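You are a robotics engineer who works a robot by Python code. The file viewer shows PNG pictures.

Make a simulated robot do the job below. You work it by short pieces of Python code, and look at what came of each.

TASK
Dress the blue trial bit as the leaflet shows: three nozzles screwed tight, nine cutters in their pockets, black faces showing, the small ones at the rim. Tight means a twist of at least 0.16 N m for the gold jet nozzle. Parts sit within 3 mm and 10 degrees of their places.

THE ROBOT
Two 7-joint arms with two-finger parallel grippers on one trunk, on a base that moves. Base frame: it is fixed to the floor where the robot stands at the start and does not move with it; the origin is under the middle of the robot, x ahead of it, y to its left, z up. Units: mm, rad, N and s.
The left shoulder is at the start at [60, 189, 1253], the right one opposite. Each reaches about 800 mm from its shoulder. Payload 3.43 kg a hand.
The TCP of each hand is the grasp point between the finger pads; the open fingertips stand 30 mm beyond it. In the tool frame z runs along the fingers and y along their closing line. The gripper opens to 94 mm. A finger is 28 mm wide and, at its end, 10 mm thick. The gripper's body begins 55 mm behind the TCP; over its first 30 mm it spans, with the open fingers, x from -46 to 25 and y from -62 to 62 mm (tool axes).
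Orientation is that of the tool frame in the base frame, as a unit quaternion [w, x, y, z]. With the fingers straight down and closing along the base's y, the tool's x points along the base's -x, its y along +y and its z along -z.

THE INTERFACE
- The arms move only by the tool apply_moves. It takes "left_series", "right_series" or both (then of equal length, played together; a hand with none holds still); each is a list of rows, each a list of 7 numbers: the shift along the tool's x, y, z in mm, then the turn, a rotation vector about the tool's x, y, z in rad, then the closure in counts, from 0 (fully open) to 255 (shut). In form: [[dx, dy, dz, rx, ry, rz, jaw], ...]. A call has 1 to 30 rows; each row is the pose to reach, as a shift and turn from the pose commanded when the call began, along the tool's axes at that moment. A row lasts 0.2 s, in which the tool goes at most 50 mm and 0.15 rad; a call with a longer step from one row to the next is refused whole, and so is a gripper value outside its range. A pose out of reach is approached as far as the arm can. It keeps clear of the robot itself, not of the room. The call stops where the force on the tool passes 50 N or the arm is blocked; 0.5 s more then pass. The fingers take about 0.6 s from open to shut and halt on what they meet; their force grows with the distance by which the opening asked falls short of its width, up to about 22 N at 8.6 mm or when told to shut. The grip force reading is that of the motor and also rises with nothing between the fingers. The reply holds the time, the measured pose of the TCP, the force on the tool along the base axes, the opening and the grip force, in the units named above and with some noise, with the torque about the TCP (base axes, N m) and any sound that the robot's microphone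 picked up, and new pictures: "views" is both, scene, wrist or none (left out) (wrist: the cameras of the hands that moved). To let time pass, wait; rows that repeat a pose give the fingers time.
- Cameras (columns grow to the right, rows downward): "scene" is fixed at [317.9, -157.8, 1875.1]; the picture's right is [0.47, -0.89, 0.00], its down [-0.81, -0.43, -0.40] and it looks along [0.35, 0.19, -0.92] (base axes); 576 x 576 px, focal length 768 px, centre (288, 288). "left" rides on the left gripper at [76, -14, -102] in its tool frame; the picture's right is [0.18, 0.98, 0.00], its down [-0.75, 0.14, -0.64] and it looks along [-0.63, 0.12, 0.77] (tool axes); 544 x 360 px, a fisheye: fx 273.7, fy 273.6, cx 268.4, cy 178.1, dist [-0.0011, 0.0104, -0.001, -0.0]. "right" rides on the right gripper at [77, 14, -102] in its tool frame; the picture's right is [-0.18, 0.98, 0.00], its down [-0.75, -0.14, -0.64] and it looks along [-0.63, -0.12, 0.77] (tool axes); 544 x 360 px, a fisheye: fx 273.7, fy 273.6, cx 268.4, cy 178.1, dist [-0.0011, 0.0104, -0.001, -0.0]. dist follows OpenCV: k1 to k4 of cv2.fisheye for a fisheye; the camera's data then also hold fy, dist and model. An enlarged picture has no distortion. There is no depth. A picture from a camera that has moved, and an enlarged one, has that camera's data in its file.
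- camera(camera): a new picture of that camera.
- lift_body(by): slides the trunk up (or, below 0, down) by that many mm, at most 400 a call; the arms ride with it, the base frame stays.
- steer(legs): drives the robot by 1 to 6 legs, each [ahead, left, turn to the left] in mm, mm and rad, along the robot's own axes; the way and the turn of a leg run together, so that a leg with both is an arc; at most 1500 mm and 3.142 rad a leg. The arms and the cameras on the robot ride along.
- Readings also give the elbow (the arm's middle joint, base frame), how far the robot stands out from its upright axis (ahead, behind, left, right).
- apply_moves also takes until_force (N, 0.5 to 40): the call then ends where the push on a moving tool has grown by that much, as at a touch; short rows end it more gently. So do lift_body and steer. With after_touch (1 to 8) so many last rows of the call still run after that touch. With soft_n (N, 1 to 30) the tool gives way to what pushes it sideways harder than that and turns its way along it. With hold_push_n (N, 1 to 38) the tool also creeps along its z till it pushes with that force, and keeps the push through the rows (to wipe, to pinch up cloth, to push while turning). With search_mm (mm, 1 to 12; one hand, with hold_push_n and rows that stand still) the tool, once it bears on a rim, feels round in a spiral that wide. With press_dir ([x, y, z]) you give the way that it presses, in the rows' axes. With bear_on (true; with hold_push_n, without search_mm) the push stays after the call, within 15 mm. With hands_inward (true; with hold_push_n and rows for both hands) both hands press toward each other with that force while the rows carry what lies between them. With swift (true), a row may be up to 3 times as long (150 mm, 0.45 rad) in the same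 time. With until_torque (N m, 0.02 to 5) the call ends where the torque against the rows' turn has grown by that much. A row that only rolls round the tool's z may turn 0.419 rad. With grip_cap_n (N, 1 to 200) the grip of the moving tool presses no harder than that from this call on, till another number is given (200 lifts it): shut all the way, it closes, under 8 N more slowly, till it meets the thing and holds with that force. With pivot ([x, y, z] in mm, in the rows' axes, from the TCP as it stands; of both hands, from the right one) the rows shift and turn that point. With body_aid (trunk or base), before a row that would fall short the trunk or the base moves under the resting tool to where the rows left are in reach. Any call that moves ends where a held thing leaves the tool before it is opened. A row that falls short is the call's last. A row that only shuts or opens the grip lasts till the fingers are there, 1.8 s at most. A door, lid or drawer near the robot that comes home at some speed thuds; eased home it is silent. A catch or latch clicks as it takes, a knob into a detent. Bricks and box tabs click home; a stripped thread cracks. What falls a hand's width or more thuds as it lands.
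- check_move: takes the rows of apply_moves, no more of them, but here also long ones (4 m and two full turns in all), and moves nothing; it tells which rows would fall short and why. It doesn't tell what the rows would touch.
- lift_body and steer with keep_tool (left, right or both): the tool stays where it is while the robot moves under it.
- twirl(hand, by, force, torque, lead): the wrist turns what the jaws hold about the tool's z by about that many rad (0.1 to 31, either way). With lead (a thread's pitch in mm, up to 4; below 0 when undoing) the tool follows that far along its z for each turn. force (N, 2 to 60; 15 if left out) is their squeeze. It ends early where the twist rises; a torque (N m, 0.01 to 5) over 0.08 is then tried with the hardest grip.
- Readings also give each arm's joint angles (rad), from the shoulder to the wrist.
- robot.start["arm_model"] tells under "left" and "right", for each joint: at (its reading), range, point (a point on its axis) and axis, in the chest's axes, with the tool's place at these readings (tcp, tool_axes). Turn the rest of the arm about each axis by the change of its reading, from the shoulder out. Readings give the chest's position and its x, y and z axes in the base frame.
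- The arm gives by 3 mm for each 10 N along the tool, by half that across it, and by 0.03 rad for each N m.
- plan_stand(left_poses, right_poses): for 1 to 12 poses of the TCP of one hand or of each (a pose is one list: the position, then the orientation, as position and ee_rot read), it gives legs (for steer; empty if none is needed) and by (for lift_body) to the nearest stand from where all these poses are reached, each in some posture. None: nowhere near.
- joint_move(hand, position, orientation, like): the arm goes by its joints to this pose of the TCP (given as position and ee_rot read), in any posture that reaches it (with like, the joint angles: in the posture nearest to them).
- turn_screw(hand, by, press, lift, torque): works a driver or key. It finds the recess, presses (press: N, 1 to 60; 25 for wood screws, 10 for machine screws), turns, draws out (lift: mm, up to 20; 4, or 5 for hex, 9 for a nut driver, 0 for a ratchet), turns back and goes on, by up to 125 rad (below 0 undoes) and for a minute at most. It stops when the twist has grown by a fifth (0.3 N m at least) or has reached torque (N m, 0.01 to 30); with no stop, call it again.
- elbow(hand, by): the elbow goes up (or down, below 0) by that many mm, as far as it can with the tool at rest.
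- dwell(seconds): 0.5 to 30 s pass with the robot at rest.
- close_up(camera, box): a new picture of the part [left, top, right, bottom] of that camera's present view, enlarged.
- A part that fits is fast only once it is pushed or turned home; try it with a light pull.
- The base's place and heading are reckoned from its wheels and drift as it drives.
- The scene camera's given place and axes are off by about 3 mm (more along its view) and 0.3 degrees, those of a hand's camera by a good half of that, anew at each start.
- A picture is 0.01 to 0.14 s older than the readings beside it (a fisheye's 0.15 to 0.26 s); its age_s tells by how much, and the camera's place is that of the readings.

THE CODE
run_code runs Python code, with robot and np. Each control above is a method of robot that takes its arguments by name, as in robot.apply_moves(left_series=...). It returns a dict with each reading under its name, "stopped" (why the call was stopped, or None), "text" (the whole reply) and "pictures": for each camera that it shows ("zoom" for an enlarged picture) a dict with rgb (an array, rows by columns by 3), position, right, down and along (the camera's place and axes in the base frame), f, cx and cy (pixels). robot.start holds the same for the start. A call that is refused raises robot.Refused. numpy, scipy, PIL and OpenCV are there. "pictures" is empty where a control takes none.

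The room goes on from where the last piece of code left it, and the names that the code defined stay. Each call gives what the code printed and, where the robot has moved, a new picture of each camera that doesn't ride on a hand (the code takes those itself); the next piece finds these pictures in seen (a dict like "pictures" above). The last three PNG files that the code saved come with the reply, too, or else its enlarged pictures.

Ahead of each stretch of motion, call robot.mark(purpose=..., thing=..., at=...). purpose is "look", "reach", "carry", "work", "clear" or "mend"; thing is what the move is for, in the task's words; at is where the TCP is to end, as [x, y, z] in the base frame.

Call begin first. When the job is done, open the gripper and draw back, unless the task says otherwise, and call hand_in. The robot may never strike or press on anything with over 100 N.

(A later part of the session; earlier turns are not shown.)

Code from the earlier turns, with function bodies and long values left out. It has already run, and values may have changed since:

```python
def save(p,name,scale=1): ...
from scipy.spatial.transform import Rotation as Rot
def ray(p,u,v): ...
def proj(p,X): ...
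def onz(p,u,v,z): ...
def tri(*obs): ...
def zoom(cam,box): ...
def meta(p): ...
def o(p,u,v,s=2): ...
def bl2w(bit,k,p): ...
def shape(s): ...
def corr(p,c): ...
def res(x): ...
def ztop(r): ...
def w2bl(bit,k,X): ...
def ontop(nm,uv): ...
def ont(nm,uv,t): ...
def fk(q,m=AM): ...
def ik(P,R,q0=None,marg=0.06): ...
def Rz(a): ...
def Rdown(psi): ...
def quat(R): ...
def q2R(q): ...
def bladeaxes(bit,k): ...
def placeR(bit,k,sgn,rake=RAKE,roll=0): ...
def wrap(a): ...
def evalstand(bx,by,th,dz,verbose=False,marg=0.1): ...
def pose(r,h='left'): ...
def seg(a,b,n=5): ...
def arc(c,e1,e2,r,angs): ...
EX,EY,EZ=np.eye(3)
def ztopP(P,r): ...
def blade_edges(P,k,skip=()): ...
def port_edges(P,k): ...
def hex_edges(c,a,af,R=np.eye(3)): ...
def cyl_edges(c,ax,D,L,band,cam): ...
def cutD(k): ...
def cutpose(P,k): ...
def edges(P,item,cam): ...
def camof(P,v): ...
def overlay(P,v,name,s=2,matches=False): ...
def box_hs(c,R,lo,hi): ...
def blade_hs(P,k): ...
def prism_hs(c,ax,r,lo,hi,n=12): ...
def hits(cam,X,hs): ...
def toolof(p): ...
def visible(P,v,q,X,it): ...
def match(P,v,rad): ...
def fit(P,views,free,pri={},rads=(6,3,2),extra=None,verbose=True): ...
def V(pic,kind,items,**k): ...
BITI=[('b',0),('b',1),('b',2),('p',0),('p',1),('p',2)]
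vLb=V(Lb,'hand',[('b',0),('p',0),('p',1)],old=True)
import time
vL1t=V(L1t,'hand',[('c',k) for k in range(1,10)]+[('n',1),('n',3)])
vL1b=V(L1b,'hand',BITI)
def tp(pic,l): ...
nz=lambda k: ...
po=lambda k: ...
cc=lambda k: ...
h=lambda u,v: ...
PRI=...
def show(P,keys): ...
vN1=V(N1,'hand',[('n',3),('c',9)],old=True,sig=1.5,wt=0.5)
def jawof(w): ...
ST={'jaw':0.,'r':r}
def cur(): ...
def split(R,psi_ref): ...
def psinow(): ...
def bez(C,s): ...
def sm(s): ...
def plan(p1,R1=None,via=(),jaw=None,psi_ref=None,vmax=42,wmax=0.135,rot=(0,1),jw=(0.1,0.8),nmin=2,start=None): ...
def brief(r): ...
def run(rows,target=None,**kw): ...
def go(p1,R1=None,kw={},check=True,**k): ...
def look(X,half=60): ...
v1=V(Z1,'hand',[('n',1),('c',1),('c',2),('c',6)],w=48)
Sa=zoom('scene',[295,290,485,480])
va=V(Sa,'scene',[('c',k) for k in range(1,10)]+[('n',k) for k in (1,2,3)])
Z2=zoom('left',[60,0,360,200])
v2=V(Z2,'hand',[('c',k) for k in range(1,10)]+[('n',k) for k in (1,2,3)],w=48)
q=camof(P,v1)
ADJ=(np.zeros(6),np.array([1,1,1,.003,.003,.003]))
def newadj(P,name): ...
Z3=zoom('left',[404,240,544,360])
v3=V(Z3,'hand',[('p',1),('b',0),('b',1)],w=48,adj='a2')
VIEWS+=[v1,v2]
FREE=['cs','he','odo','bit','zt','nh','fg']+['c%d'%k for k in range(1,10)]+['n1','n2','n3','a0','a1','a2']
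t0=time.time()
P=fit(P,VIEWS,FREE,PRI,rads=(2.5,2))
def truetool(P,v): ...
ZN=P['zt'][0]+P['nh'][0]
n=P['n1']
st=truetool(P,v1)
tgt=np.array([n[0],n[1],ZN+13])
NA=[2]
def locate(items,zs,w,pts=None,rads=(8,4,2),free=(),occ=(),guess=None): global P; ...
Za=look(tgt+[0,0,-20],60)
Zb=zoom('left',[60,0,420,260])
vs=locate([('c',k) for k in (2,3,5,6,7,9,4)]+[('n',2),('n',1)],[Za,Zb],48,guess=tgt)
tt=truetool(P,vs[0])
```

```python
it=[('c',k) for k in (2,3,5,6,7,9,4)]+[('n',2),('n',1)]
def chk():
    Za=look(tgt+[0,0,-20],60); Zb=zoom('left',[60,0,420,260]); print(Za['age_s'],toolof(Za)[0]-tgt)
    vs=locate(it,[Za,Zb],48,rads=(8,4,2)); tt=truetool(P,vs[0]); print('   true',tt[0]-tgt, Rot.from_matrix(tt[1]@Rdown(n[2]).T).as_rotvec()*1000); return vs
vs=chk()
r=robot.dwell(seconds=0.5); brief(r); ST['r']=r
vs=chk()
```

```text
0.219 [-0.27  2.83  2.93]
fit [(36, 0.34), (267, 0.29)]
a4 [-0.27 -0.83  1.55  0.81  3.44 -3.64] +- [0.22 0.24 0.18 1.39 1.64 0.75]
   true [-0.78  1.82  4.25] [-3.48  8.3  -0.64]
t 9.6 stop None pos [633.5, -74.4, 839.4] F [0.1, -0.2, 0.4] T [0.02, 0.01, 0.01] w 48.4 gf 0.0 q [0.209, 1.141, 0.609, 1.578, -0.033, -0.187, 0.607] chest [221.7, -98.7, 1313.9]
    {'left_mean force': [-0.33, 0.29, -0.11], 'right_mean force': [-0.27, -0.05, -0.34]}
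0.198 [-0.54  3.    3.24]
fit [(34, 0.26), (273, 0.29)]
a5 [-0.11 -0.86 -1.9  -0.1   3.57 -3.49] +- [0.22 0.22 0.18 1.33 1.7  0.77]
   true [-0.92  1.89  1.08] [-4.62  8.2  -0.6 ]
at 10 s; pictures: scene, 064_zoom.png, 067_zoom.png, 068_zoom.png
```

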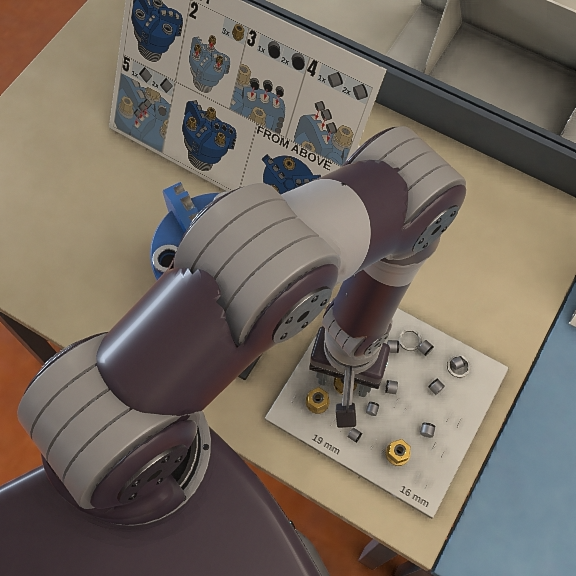

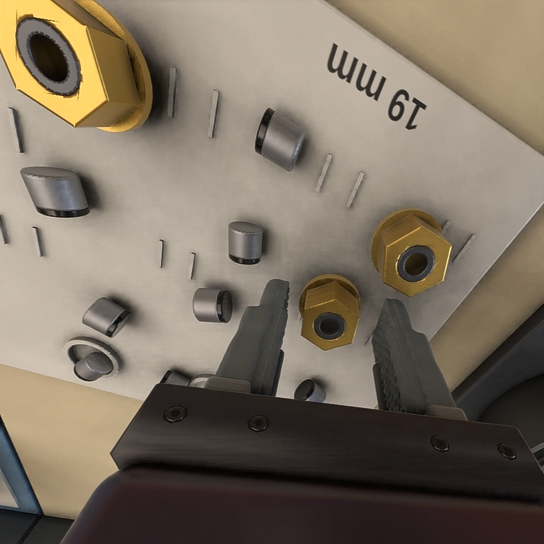

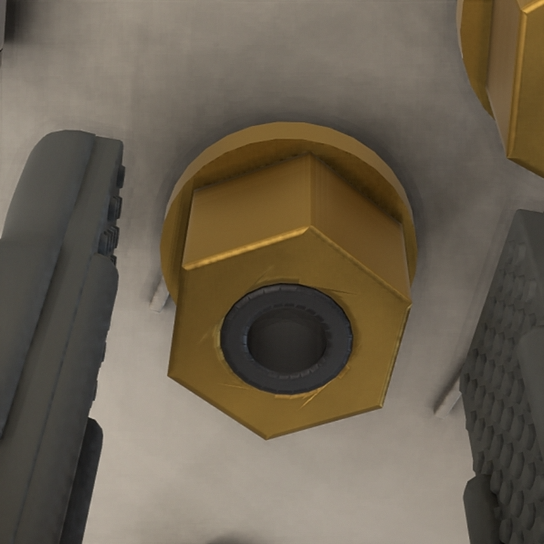

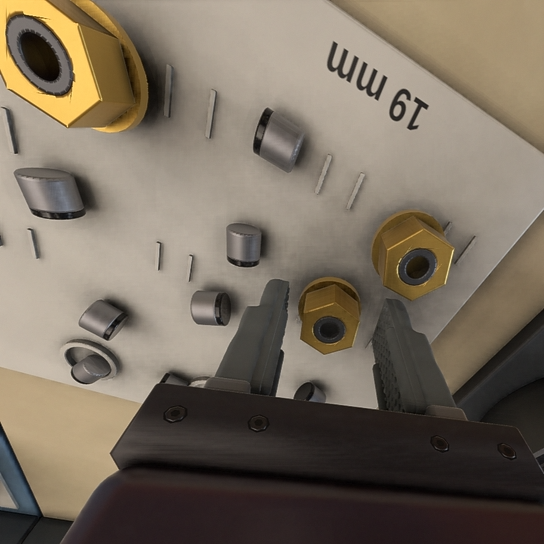

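```python
def rel(st,p1,R1,jaw):
    return [float(v) for v in np.r_[st[1].T@(np.array(p1)-st[0]),Rot.from_matrix(st[1].T@R1).as_rotvec(),jaw]]
def fr(row,f,jaw): return [f*v for v in row[:6]]+[float(jaw)]
st=truetool(P,vs[0]); row=rel(st,tgt,Rdown(n[2]),255)
r=run([fr(row,0.7,jawof(42)),fr(row,1,jawof(35)),row],(tgt,Rdown(n[2])))
Za=look(tgt+[0,0,-20],60); Zb=zoom('left',[60,0,420,260])
vs=locate(it[:-1],[Zb],27); tt=truetool(P,vs[0]); print('   true',tt[0]-tgt, Rot.from_matrix(tt[1]@Rdown(n[2]).T).as_rotvec()*1000)
vh=V(Za,'hand',[('n',1)],w=28.5,adj=vs[0]['adj']); P=fit(P,[vh],['n1'],rads=(8,4,2)); show(P,['n1'])
print('in hand',tt[1].T@(np.r_[P['n1'][:2],ZN]-tt[0]))
overlay(P,vh,'a1.png')
```

```text
t 10.8 stop None pos [635.8, -76.9, 839.0] F [-0.9, -0.9, 4.2] T [0.06, 0.09, 0.0] w 26.6 gf 21.9 q [0.197, 1.143, 0.611, 1.574, 0.038, -0.192, 0.55] chest [220.8, -98.3, 1313.9]
    {"left joints allow a turn about the tool's z of": [3.491, -2.443]}
    err [0.44 1.48 3.09] rot mrad [ 4.68 -7.52  4.74] read-cam [ 1.62 -1.14 -1.18]
fit [(269, 0.28)]
a6 [-0.04 -1.27 -1.81  2.28  3.89 -4.87] +- [0.24 0.37 0.23 2.17 1.75 0.83]
   true [0.15 0.09 1.06] [ 6.95 -3.64 -0.15]
fit [(23, 0.22)]
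n1 [633.96 -76.82  11.74] +- [0.04 0.05 0.49]
in hand [-0.07  0.22 14.06]
at 11 s; pictures: scene, a1.png
```

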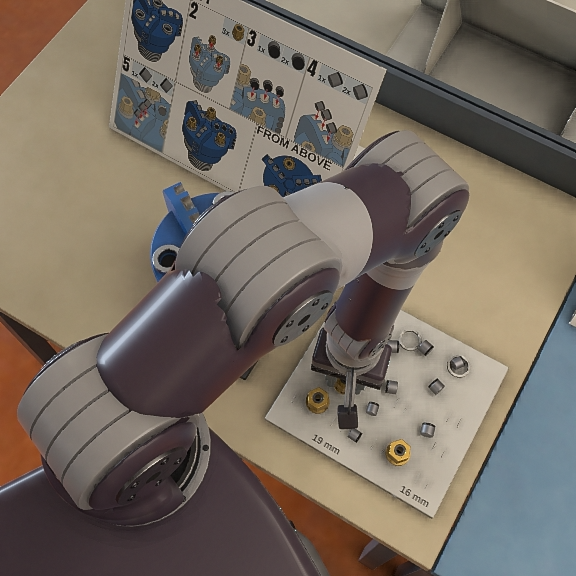

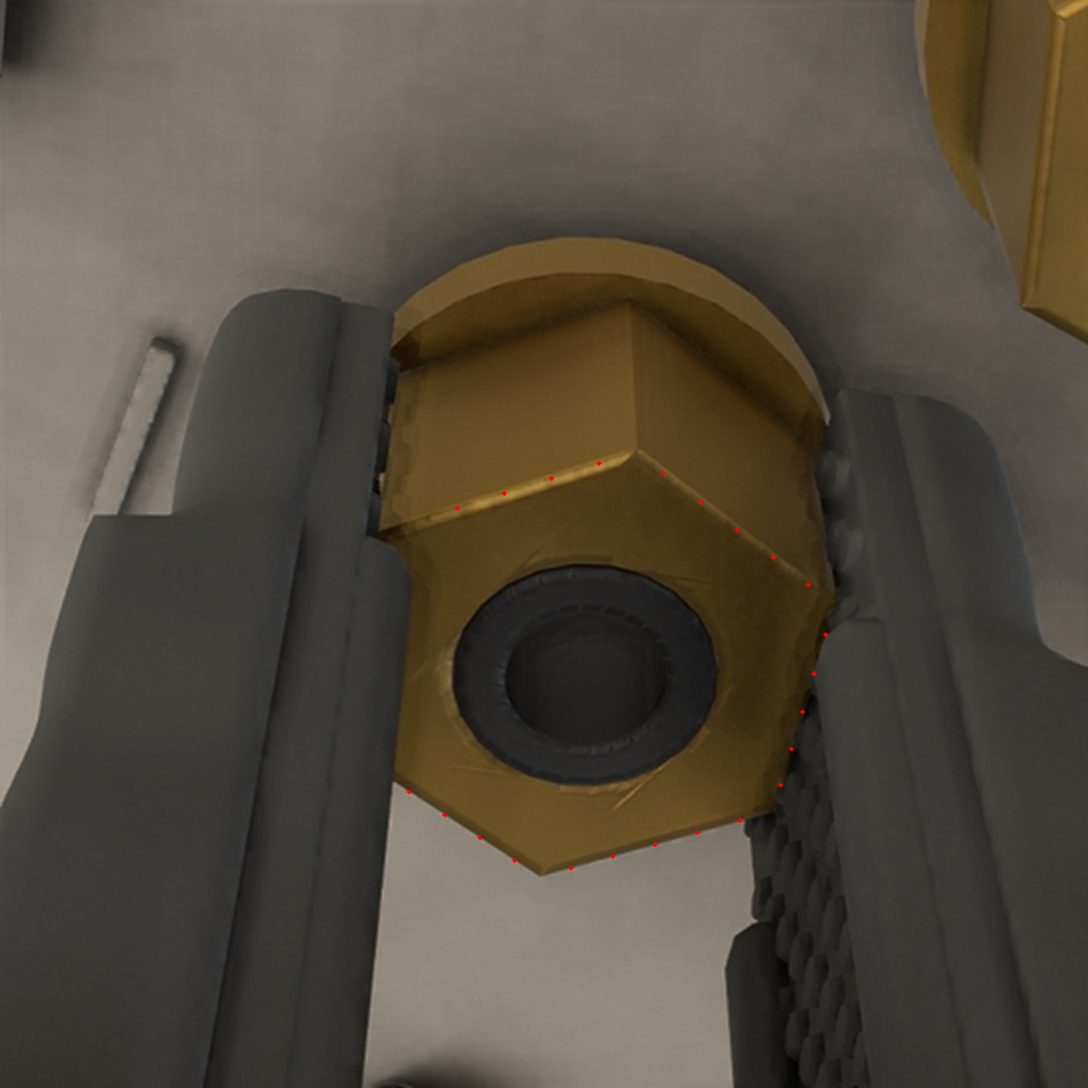

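```python
def boxpts(lo,hi,n=(3,3,3)):
    return np.array(np.meshgrid(*[np.linspace(a,b,k) for a,b,k in zip(lo,hi,n)])).reshape(3,-1).T
def handpts(w):
    X=[boxpts([-46,-62,-110],[25,62,-55],(4,7,3)),boxpts([55,-32,-122],[98,4,-82]),boxpts([-42,-42,-240],[42,42,-110],(3,3,5))]
    for sg in(1,-1):
        X+=[boxpts([-14,sg*w/2,12],[14,sg*(w/2+10),30],(8,3,2)),boxpts([-14,sg*w/2,-55],[14,sg*(w/2+17),12],(3,2,5))]
    return np.vstack(X)
DONE_N=[]; TRAY=[('c',k) for k in range(1,10)]+[('n',k) for k in (1,2,3)]
def obstacles(skip=()):
    O={'blade%d'%k:blade_hs(P,k) for k in range(3)}
    O['body']=prism_hs(P['bit'][:3],EZ,95,-190,-5,24); O['tray']=(np.array([EZ]),np.array([P['zt'][0]]))
    for k in DONE_N: O['noz%d'%k]=prism_hs(po(k)(P),EZ,17,0,26)
    for t,k in TRAY:
        if (t,k) in skip: continue
        if t=='n': O['n%d'%k]=prism_hs(nz(k)(P),EZ,17,-37,0)
        else: c,ax=cutpose(P,k); O['c%d'%k]=prism_hs(c,ax,cutD(k)/2,-8,8)
    nl=np.array([0.85,-0.05,-0.52]); O['leaflet']=(np.array([-nl,-EY,EZ]),np.array([-nl@[833,60,780],-40,1060]))
    return O
def clearance(path,w,held=None,skip=(),thr=25):
    X=handpts(w); X=X if held is None else np.vstack([X,held]); O=obstacles(skip); out={}
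    full=[]
    for (a,Ra),(b,Rb) in zip(path[:-1],path[1:]): full+=[(a,Ra),((a+b)/2,Ra)]
    full.append(path[-1])
    for i,(p,R) in enumerate(full):
        W=p+X@R.T
        for k,(N,d) in O.items():
            s=(W@N.T-d).max(1).min()
            if s<out.get(k,(1e9,))[0]: out[k]=(round(float(s),1),i/2)
    print('clear (rows %d):'%len(path),{k:v for k,v in out.items() if v[0]<thr}); return out
_plan0=plan
def plan(p1,R1=None,tail=False,**k):
    rows,path=_plan0(np.array(p1,float),R1,**k)
    if tail and 2<len(rows)<30:
        a,b=np.array(rows[-2]),np.array(rows[-1]); d=max(np.linalg.norm((b-a)[:3]),1e-6); f=min(0.25,0.5/d)
        rows.insert(-1,[float(v) for v in b+(a-b)*f]); path.insert(-1,path[-1])
    return rows,path
TRAY.remove(('n',1))
nozpts=boxpts([-17,-17,14],[17,17,51])
pp=po(2)(P); hov=pp+[0,0,12+51]
st=tt
rows,path=plan(hov,Rdown(np.radians(12)),via=[st[0]+[0,0,170],st[0]+[5,10,290],hov+[-25,-60,110],hov+[0,0,55]],start=st,tail=True)
clearance(path,27,nozpts); print(robot.check_move(left_series=rows)['text'])
print(np.array([p for p,_ in path]).round(0))
```

```text
clear (rows 16): {'blade1': (13.1, 12.5), 'blade2': (17.0, 14.0), 'body': (17.0, 14.0), 'tray': (7.5, 0.0), 'c7': (23.3, 0.0), 'n2': (7.9, 0.0)}
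every row is in reach
[[ 634.  -77.  846.]
 [ 634.  -77.  869.]
 [ 635.  -76.  906.]
 [ 636.  -72.  945.]
 [ 639.  -64.  983.]
 [ 645.  -51. 1019.]
 [ 653.  -31. 1052.]
 [ 665.   -4. 1077.]
 [ 678.   28. 1093.]
 [ 693.   64. 1099.]
 [ 708.  100. 1096.]
 [ 722.  133. 1082.]
 [ 732.  158. 1057.]
 [ 735.  165. 1035.]
 [ 735.  165. 1028.]
 [ 735.  165. 1028.]]
at 11 s; pictures: scene
```

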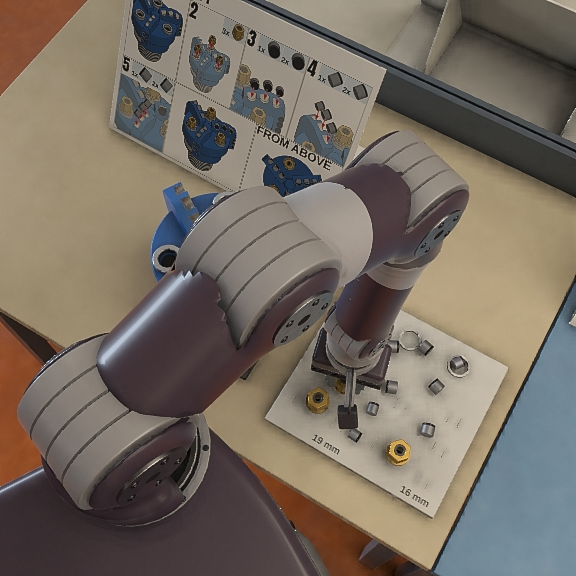

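```python
robot.mark(purpose='carry',thing='gold jet nozzle',at=(pp+[0,0,42]).round().tolist())
r=run(rows,path[-1])
Za=look(pp+[0,0,15],60); Zb=zoom('left',[100,0,440,230])
def heldocc(z):
    c,R=toolof(z); return [prism_hs(c+R@[0,0,14],R[:,2],16.5,0,24),prism_hs(c+R@[0,0,14],R[:,2],18.5,20,26),prism_hs(c+R@[0,0,14],R[:,2],13.5,20,38)]
vs=locate(BITI,[Za,Zb],27,occ=heldocc(Za),rads=(10,5,2)); tt=truetool(P,vs[0]); print('   true',tt[0]-hov, Rot.from_matrix(tt[1]@Rdown(np.radians(12)).T).as_rotvec()*1000)
overlay(P,vs[0],'a1.png');overlay(P,vs[1],'a2.png')
```

```text
t 15.0 stop None pos [734.4, 165.5, 1025.8] F [-0.1, 0.1, -1.0] T [0.03, 0.01, 0.0] w 26.6 gf 21.9 q [0.949, 0.735, 0.349, 1.716, 0.007, 0.342, -0.164] chest [222.1, -98.4, 1312.6]
    {"left joints allow a turn about the tool's z of": [2.793, -3.142]}
    err [ 0.37  1.52 -1.12] rot mrad [-3.5   0.25  4.1 ] read-cam [-1.27 -1.34 -0.68]
fit [(27, 0.25), (285, 0.24)]
a7 [ 0.25  0.77 -1.1   0.89 -1.15 -2.22] +- [0.25 0.27 0.1  1.58 1.56 0.57]
   true [ 0.8   2.22 -2.11] [-2.6  -0.89  1.88]
at 15 s; pictures: scene, a1.png, a2.png
```

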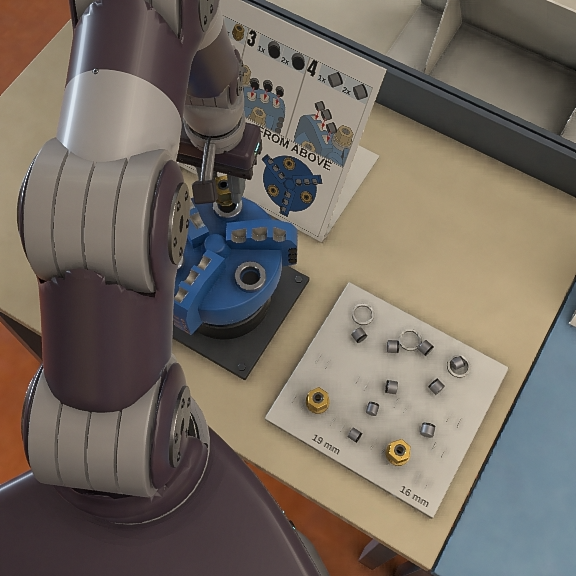

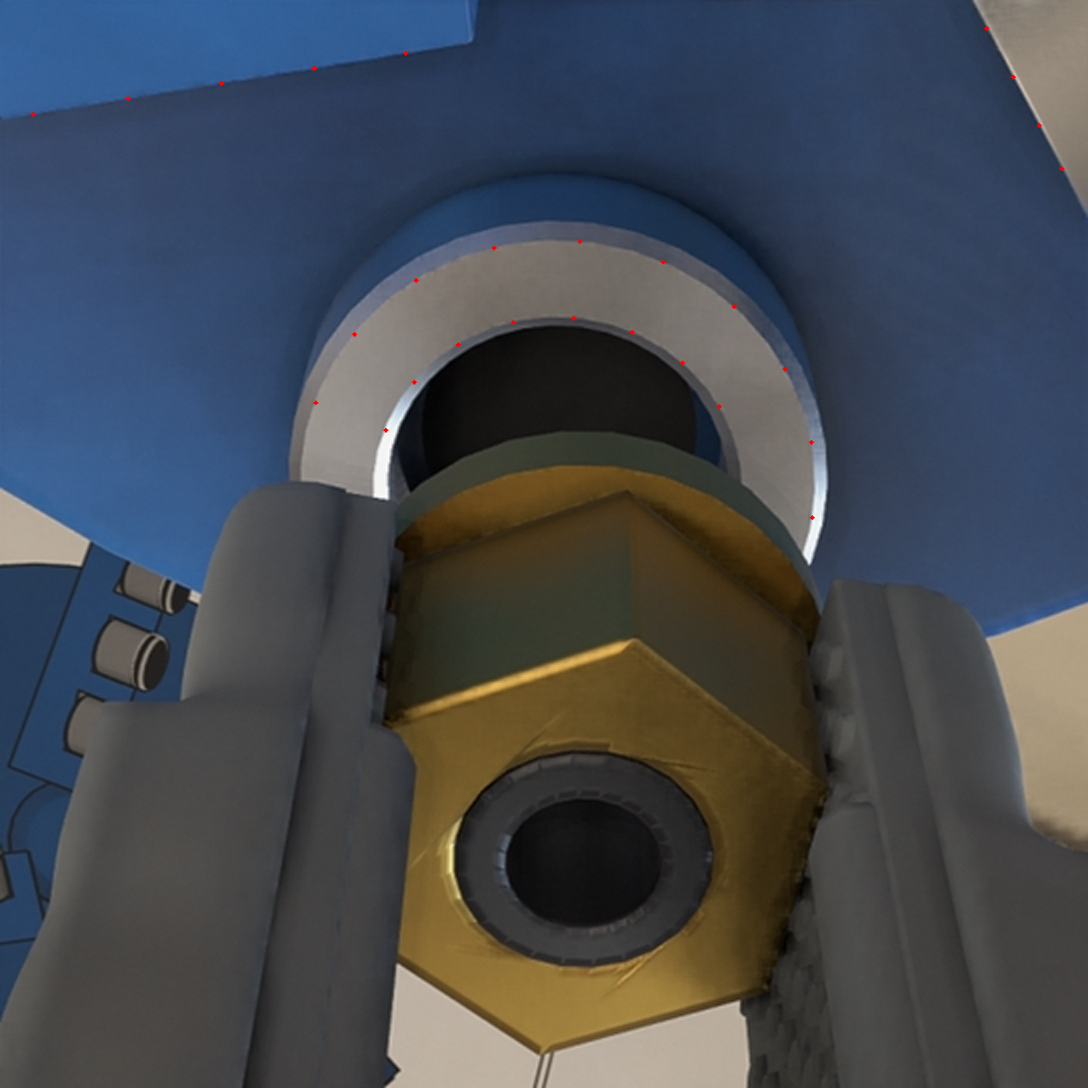

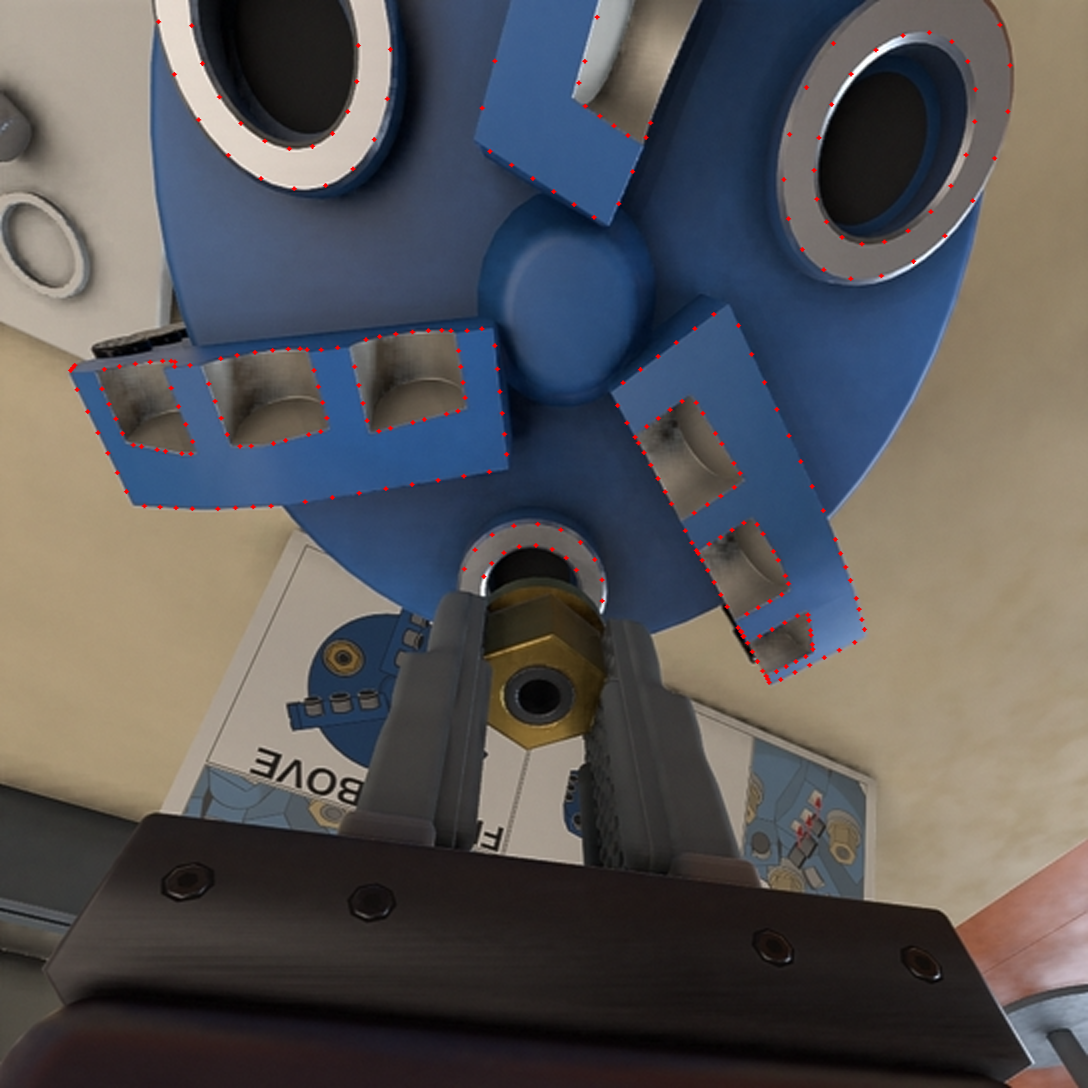

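```python
def heldnoz(v,guess):
    global P
    c,R=truetool(P,v); P['hn']=np.array(guess,float)
    fn=lambda Q,cam: hex_edges(c+R@Q['hn'][:3],Q['hn'][3],Q['nh'][1],R)
    vh=V(v['pic'],'hand',[('f',0,fn)],w=28.5,adj=v['adj'])
    P=fit(P,[vh],['hn'],{'hn':(np.array(guess,float),np.array([3,.5,.5,.03]))},rads=(8,4,2)); print('held',P['hn']); return vh
vh=heldnoz(vs[0],[0,0.2,14,0])
hn=P['hn'].copy(); Rt_=Rdown(np.radians(12))
def seatrows(st,pp,R,hn,z0=-1.5,z1=-13,step=1.5):
    base=pp-R@np.array([hn[0],hn[1],hn[2]+P['nh'][0]]); h0=st[0][2]-base[2]
    rows=[rel(st,base+[0,0,h0-2],R,255),rel(st,base+[0,0,(h0-2+2)/2],R,255)]
    rows[0]=[0.8*rows[0][0],0.8*rows[0][1]]+rows[0][2:]
    for z in np.arange(2,z1-0.01,-step): rows.append(rel(st,base+[0,0,z],R,255))
    return rows,base
rows,base=seatrows(tt,pp,Rt_,hn)
r=run(rows,until_force=4)
def where(items,X,w,occ=None,free=(),wide=[100,0,440,230],rads=(8,4,2),half=60):
    Za=look(X,half); Zb=zoom('left',wide)
    vs=locate(items,[Za,Zb],w,occ=occ(Za) if occ else (),rads=rads,free=free); return vs,truetool(P,vs[0])
vs,tt=where([b for b in BITI],pp+[0,0,15],27,heldocc); print('true-base',tt[0]-base,Rot.from_matrix(tt[1]@Rt_.T).as_rotvec()*1000)
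vh=heldnoz(vs[0],hn); overlay(P,vs[0],'a1.png')
```

```text
fit [(19, 0.21)]
held [ 0.31  0.28 13.6  -0.  ]
t 17.6 stop stopped in row 10 (left hand): the force on the tool changed by as much as was asked; the commanded pose now lies on the row's line, as far along as the tool got pos [735.6, 163.2, 1010.4] F [1.0, 2.4, -3.0] T [0.09, -0.02, 0.02] w 26.6 gf 21.7 q [0.942, 0.768, 0.365, 1.7, 0.002, 0.305, -0.152] chest [222.4, -98.0, 1312.5]
    {"left joints allow a turn about the tool's z of": [2.793, -3.142], 'stopped in row 10 (left hand)': "the force on the tool changed by as much as was asked; the commanded pose now lies on the row's line, as far along as the tool got"}
fit [(10, 0.47), (273, 0.23)]
a8 [ 1.42  0.52 -1.49 -0.24 -2.7  -0.43] +- [0.22 0.23 0.09 1.45 1.56 0.56]
true-base [-0.76 -0.21 -5.17] [-0.88 -2.34  2.36]
fit [(19, 0.21)]
held [ 0.67  0.11 13.38 -0.  ]
at 18 s; pictures: scene, a1.png
```

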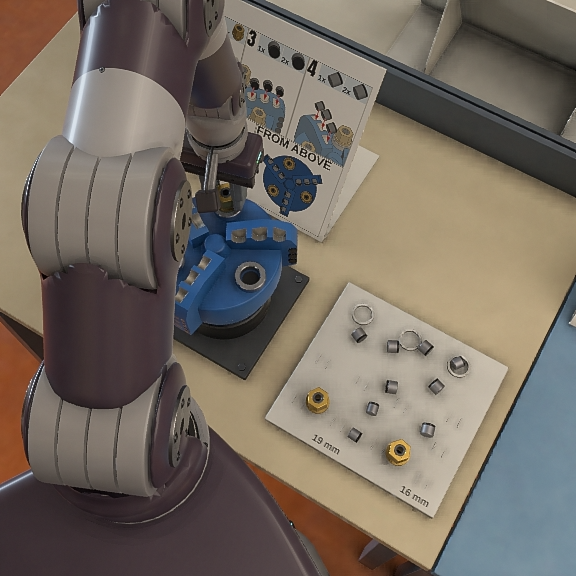

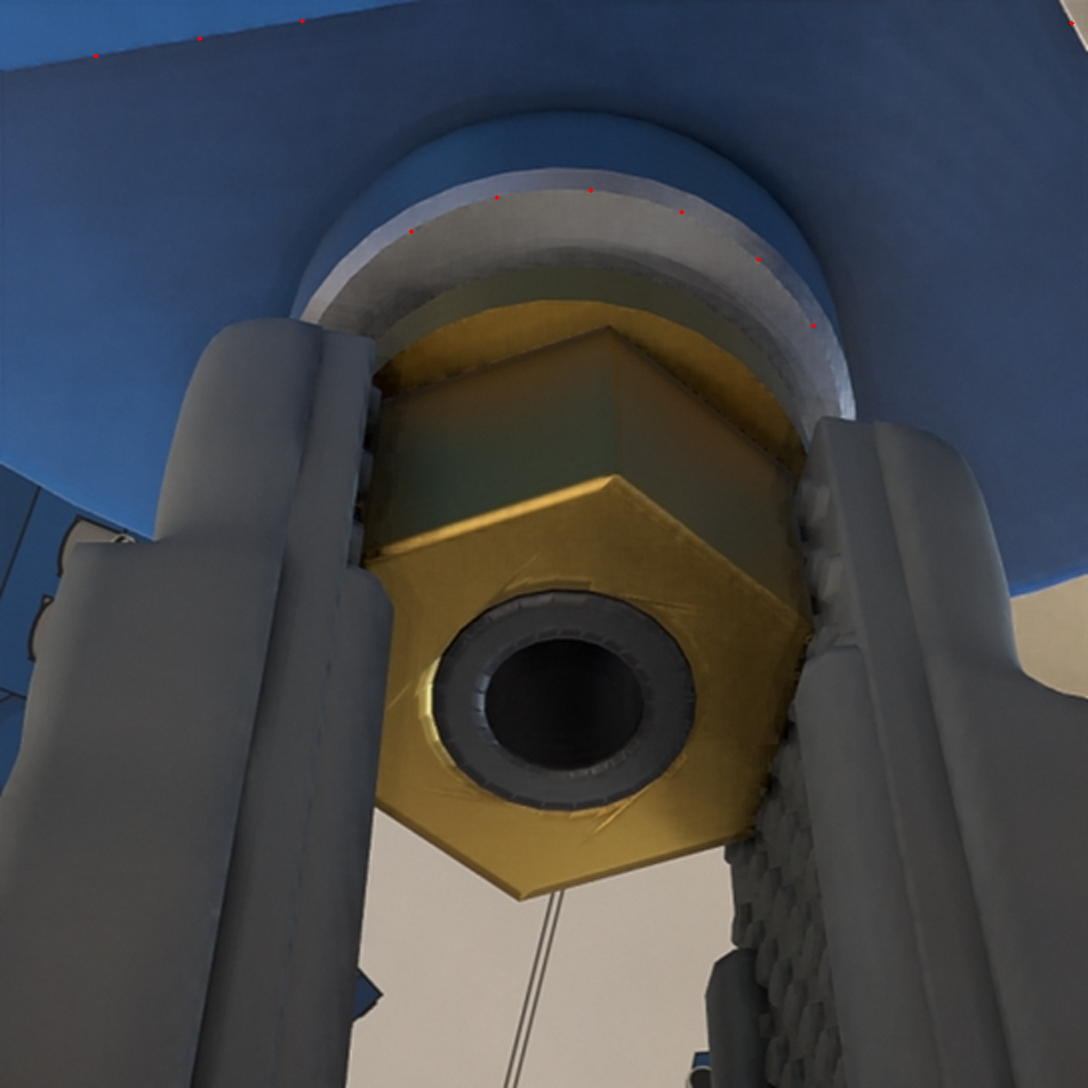

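```python
q=camof(P,vs[0]); c,R=tt; hn=P['hn']
def along_axis(q,uv,c,R,x,y):
    o_,d=ray(q,uv[0]/2,uv[1]/2); a=R.T@(o_-c); b=R.T@d; return a+b*(x-a[0])/b[0]
print('hex top',along_axis(q,(614,476),c,R,hn[0]+15.5,0),'hex bottom',along_axis(q,(609,325),c,R,hn[0]+15.5,0))
for rr in (16.5,17,17.5): print(rr,along_axis(q,(575,300),c,R,hn[0]+rr,0),along_axis(q,(575,266),c,R,hn[0]+rr,0))
print('port top in tool',R.T@(pp-c))
robot.mark(purpose='work',thing='gold jet nozzle',at=(tt[0]-[0,0,4]).round().tolist())
r=robot.twirl(hand='left',by=6.3,force=15,torque=0.25,lead=2); ST['r']=r; brief(r); print(r['text'][:600])
ST['jaw']=jawof(r['left_width'])
Za=look(pp+[0,0,15],60); save(Za,'a1.png',2)
```

```text
hex top [16.17 -0.08 13.02] hex bottom [16.17 -0.05 32.04]
16.5 [17.17 -2.36 32.53] [17.17 -2.34 37.51]
17 [17.67 -2.47 31.41] [17.67 -2.44 36.35]
17.5 [18.17 -2.57 30.29] [18.17 -2.54 35.19]
port top in tool [-0.38  0.39 45.25]
t 42.4 stop None pos [733.7, 163.1, 1006.4] F [0.3, -0.3, -0.8] T [-0.03, 0.01, 0.07] w 41.8 gf 0.0 q [0.942, 0.714, 0.489, 1.613, -0.012, 0.33, -0.161] chest [221.9, -98.5, 1312.6]
    {'left_mean force': [-0.08, 0.09, -0.15], 'right_mean force': [0.04, -0.13, 0.08], 'fingers rolled': 6.301, 'strokes': 4}
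time_s: 42.4
left_position: [733.7, 163.1, 1006.4]
left_ee_rot: [-0.002, -0.094, 0.996, 0.002]
left_wrist_force: [0.3, -0.3, -0.8]
left_mean force: [-0.08, 0.09, -0.15]
left_wrist_torque: [-0.03, 0.01, 0.07]
left_width: 41.8
left_gripper_force: 0.0
left_joint angles: [0.942, 0.714, 0.489, 1.613, -0.012, 0.33, -0.161]
left_elbow: [622.8, 117.4, 1460.2]
right_position: [390.8, -402.9, 1247.6]
right_ee_rot: [-0.001, 0.286, 0.958, 0.0]
right_wrist_force: [0.2, -0.8, 0.3]
right_mean force: [0.04, -0.13, 0.08]
right_wrist_torque: [0.01, 0.01, 0.01]
right_width: 94.1
right_gripper_force: 0.1
right_jo
at 42 s; pictures: scene, a1.png
```

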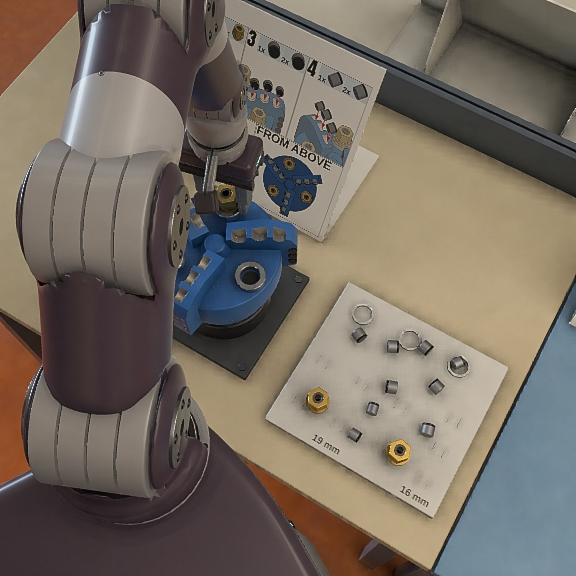

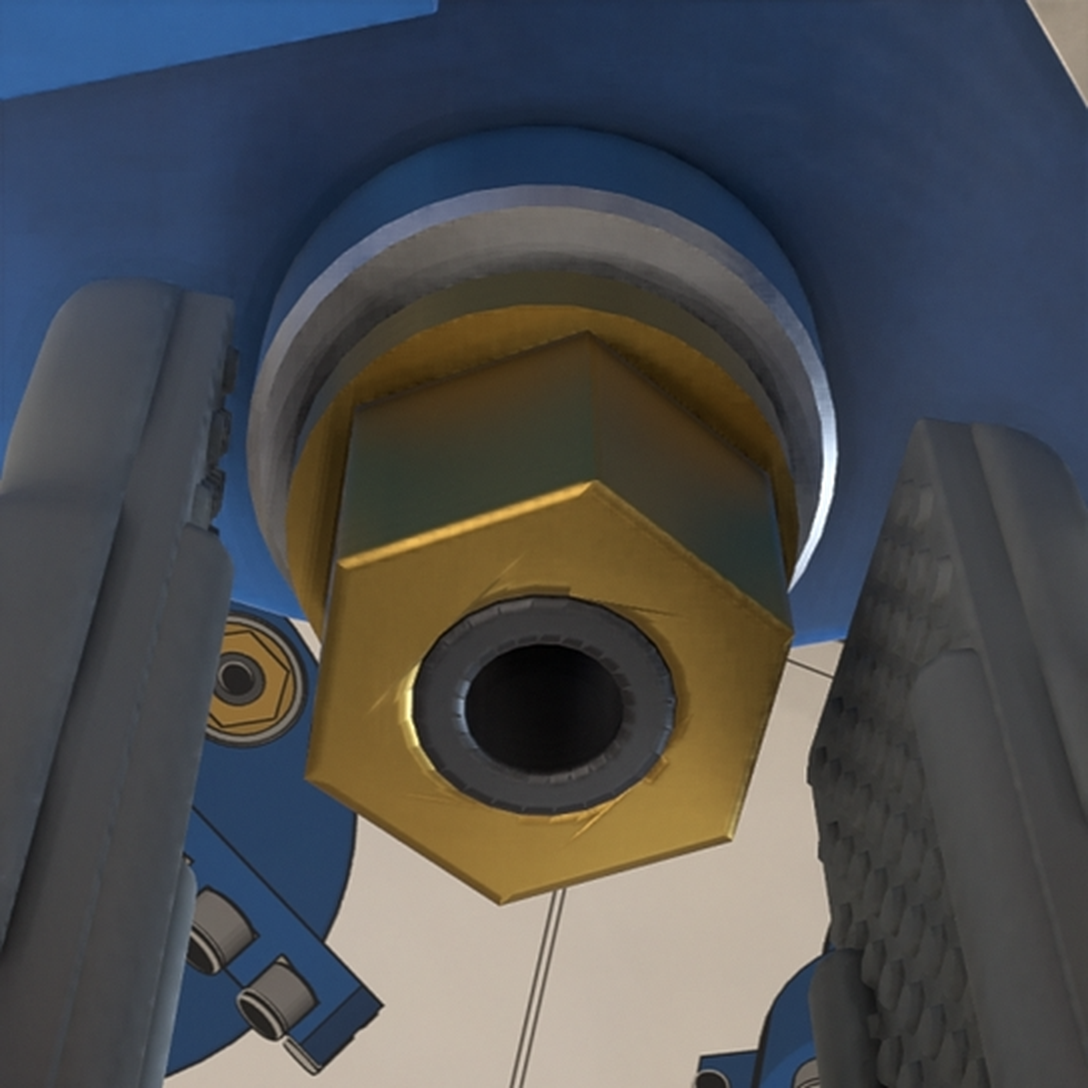

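```python
def nozocc(k): return lambda z:[prism_hs(po(k)(P),EZ,16.2,0,31),prism_hs(po(k)(P),EZ,18,0,14)]
def portnoz(k,v,h0,a0=None):
    global P
    c,R=truetool(P,v); best=None
    fn=lambda Q,cam: hex_edges(po(k)(Q)+Q['pn'][:3],Q['pn'][3],Q['nh'][1])
    psi=split(R,0)[1]
    for a in (np.radians(np.arange(-30,30,6))+psi if a0 is None else [a0]):
      for hh in (h0-2,h0,h0+2):
        P['pn']=np.array([0,0,hh,a]); vh=V(v['pic'],'hand',[('f',0,fn)],w=v['w'],adj=v['adj'])
        Q=fit(P,[vh],['pn'],{'pn':(P['pn'].copy(),np.array([.1,.1,5,.3]))},rads=(10,5,2),verbose=False)
        q=camof(Q,vh); it,idx,u,nn=vh['m'][0]
        if len(idx)==0: continue
        e=np.abs(((proj(q,fn(Q,None)[0][idx])-u)*nn).sum(1)); sc=np.sum(np.exp(-(e/0.8)**2))
        if best is None or sc>best[0]: best=(sc,Q['pn'].copy(),vh)
    P['pn']=best[1]; print('nozzle top over port',best[1][:3],'yaw',np.degrees(best[1][3]).round(1),'rel. to tool',np.degrees(best[1][3]-psi).round(1),'score',round(best[0],1),'tips below top',round(po(k)(P)[2]+best[1][2]-(c[2]-30),1)); return best[2]
vs,tt=where(BITI,pp+[0,0,15],41.8,nozocc(2)); print(tt[0]-pp,Rot.from_matrix(tt[1]@Rt_.T).as_rotvec()*1000)
vh=portnoz(2,vs[0],29,np.radians(11)); overlay(P,vh,'a1.png')
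```

```text
fit [(17, 0.48), (279, 0.24)]
a9 [-0.52  0.9  -1.3   0.8  -0.83 -1.62] +- [0.21 0.21 0.09 1.39 1.5  0.53]
[-1.59 -0.78 42.71] [  2.14   3.51 -23.32]
nozzle top over port [-0.02  0.01 28.66] yaw 10.9 rel. to tool 0.3 score 16.6 tips below top 15.9
at 42 s; pictures: a1.png
```

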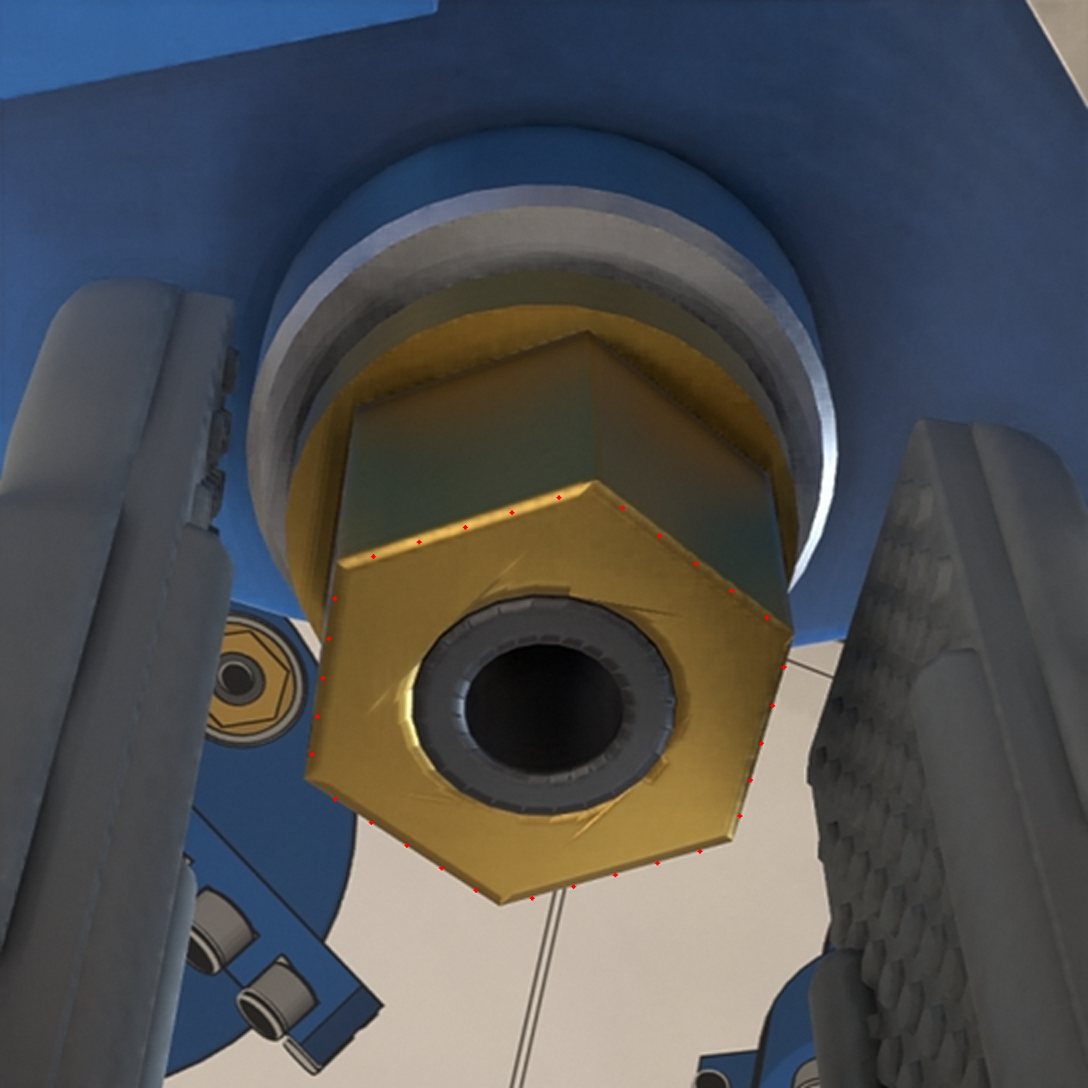

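```python
Rn=Rdown(split(tt[1],0)[1])
r=run([rel(tt,np.r_[pp[:2],tt[0][2]],Rn,jawof(36))])
r=robot.twirl(hand='left',by=13,force=15,torque=0.25,lead=3); ST['r']=r; brief(r); print(r['text'][-500:])
ST['jaw']=jawof(r['left_width'])
vs,tt=where(BITI,pp+[0,0,15],r['left_width'],nozocc(2)); print(tt[0]-pp,Rot.from_matrix(tt[1]@Rt_.T).as_rotvec()*1000)
vh=portnoz(2,vs[0],24); overlay(P,vh,'a1.png')
```

```text
t 43.0 stop None pos [734.0, 163.5, 1006.2] F [1.1, -0.4, -0.4] T [-0.02, -0.01, 0.0] w 35.5 gf 0.0 q [0.946, 0.716, 0.489, 1.611, 0.014, 0.332, -0.192] chest [221.9, -98.4, 1312.6]
    {"left joints allow a turn about the tool's z of": [2.793, -3.142]}
t 93.9 stop the twist at the wrist rose to the torque asked for pos [733.3, 163.3, 1003.8] F [-0.2, 0.5, 0.4] T [-0.01, -0.02, 0.0] w 41.7 gf 0.0 q [0.942, 0.677, 0.588, 1.527, -0.007, 0.363, -0.141] chest [221.9, -98.5, 1312.6]
    {'left_mean force': [0.34, -0.03, 0.15], 'right_mean force': [-0.13, -0.06, 0.22], 'fingers rolled': 12.27, 'strokes': 7}
t_width: 94.1
right_gripper_force: 0.0
right_joint angles: [-0.105, -0.094, 0.215, 2.26, 0.0, 0.761, 0.105]
right_elbow: [206.0, -305.9, 1623.6]
trunk travel left (down, up): [-886.0, 104.0]
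robot x, y, heading: [218.5, -100.3, -0.578]
stands out: [356.0, 258.0, 556.0, 267.0]
chest position: [221.9, -98.5, 1312.6]
chest axes: [[0.8366, -0.5478, -0.0008], [0.5478, 0.8366, -0.0011], [0.0013, 0.0005, 1.0]]
fingers rolled: 12.27
strokes: 7
stopped: the twist at the wrist rose to the torque asked for
fit [(14, 0.4), (278, 0.23)]
a10 [ 0.74 -0.15 -0.69  0.03 -1.31 -2.79] +- [0.21 0.21 0.09 1.37 1.49 0.52]
[-1.79 -1.1  38.74] [-3.04 13.77  1.13]
nozzle top over port [-0.02  0.01 24.63] yaw 12.1 rel. to tool 0.1 score 15.9 tips below top 15.9
at 94 s; pictures: scene, a1.png
```

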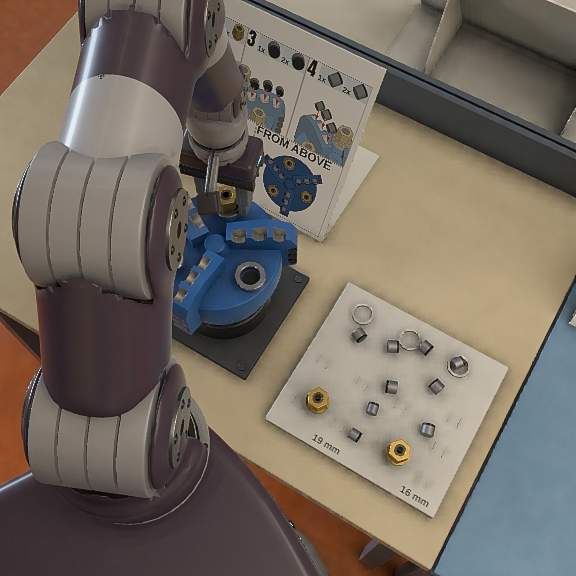

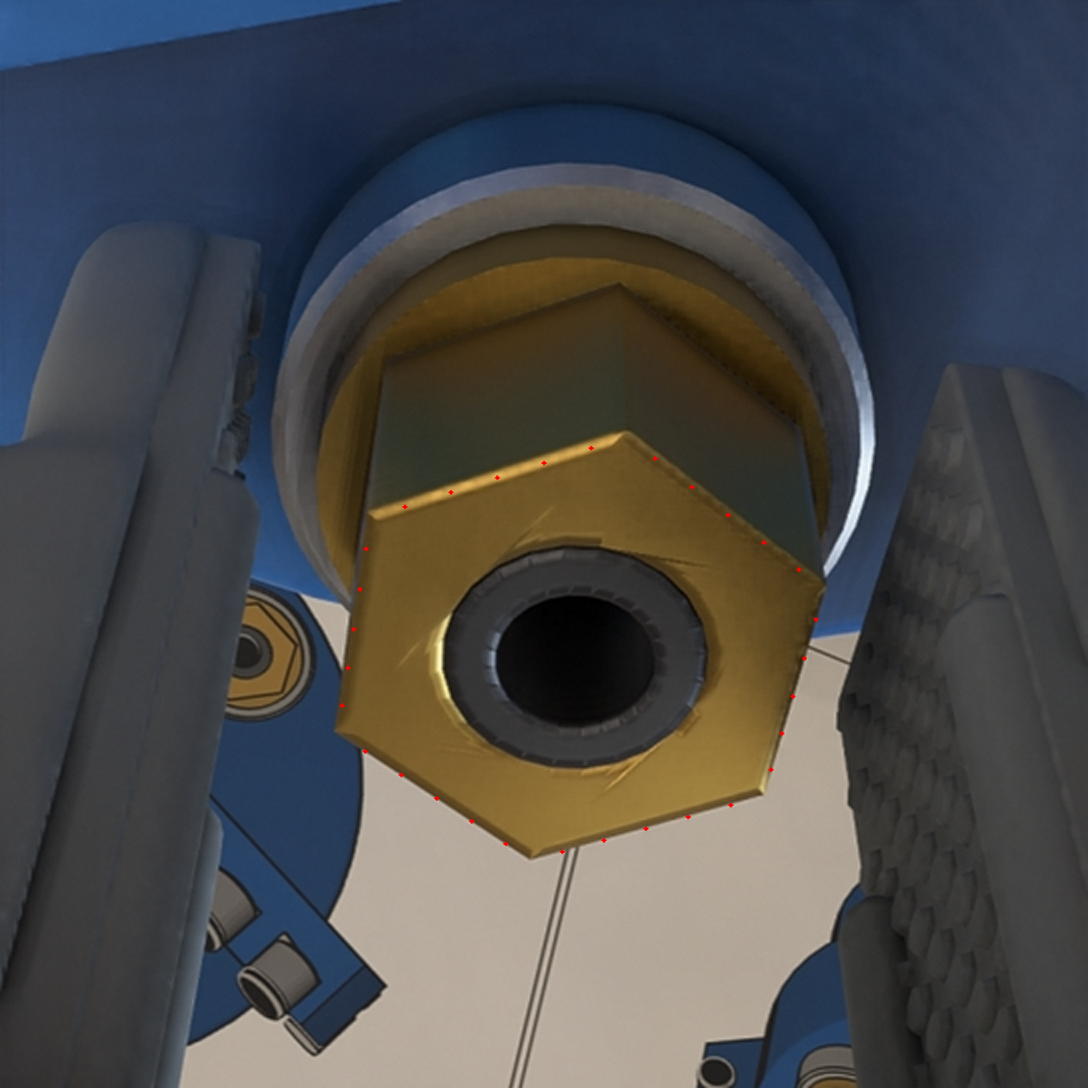

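```python
def flange(k,v,name='a1.png'):
    global P
    q=camof(P,v); c=po(k)(P); d=q['position']-c; a=np.arctan2(d[1],d[0])
    P['fl']=np.array([16.7,5.3,0.4]) if 'fl' not in P else P['fl']
    def fn(Q,cam):
        E=[arc(c+[0,0,Q['fl'][1]],EX,EY,Q['fl'][0],a+np.radians(np.linspace(-95,95,31))),arc(c+[0,0,Q['fl'][2]],EX,EY,Q['fl'][0],a+np.radians(np.linspace(-55,55,17)))]
        return np.vstack([e[0] for e in E]),np.vstack([e[1] for e in E])
    vh=V(v['pic'],'hand',[('f',0,fn)],w=v['w'],adj=v['adj']); P=fit(P,[vh],['fl'],rads=(5,3,2)); show(P,['fl']); overlay(P,vh,name)
flange(2,vs[0])
```

```text
fit [(47, 0.26)]
fl [17.09  5.21  0.14] +- [0.04 0.13 0.14]
at 94 s; pictures: a1.png
```

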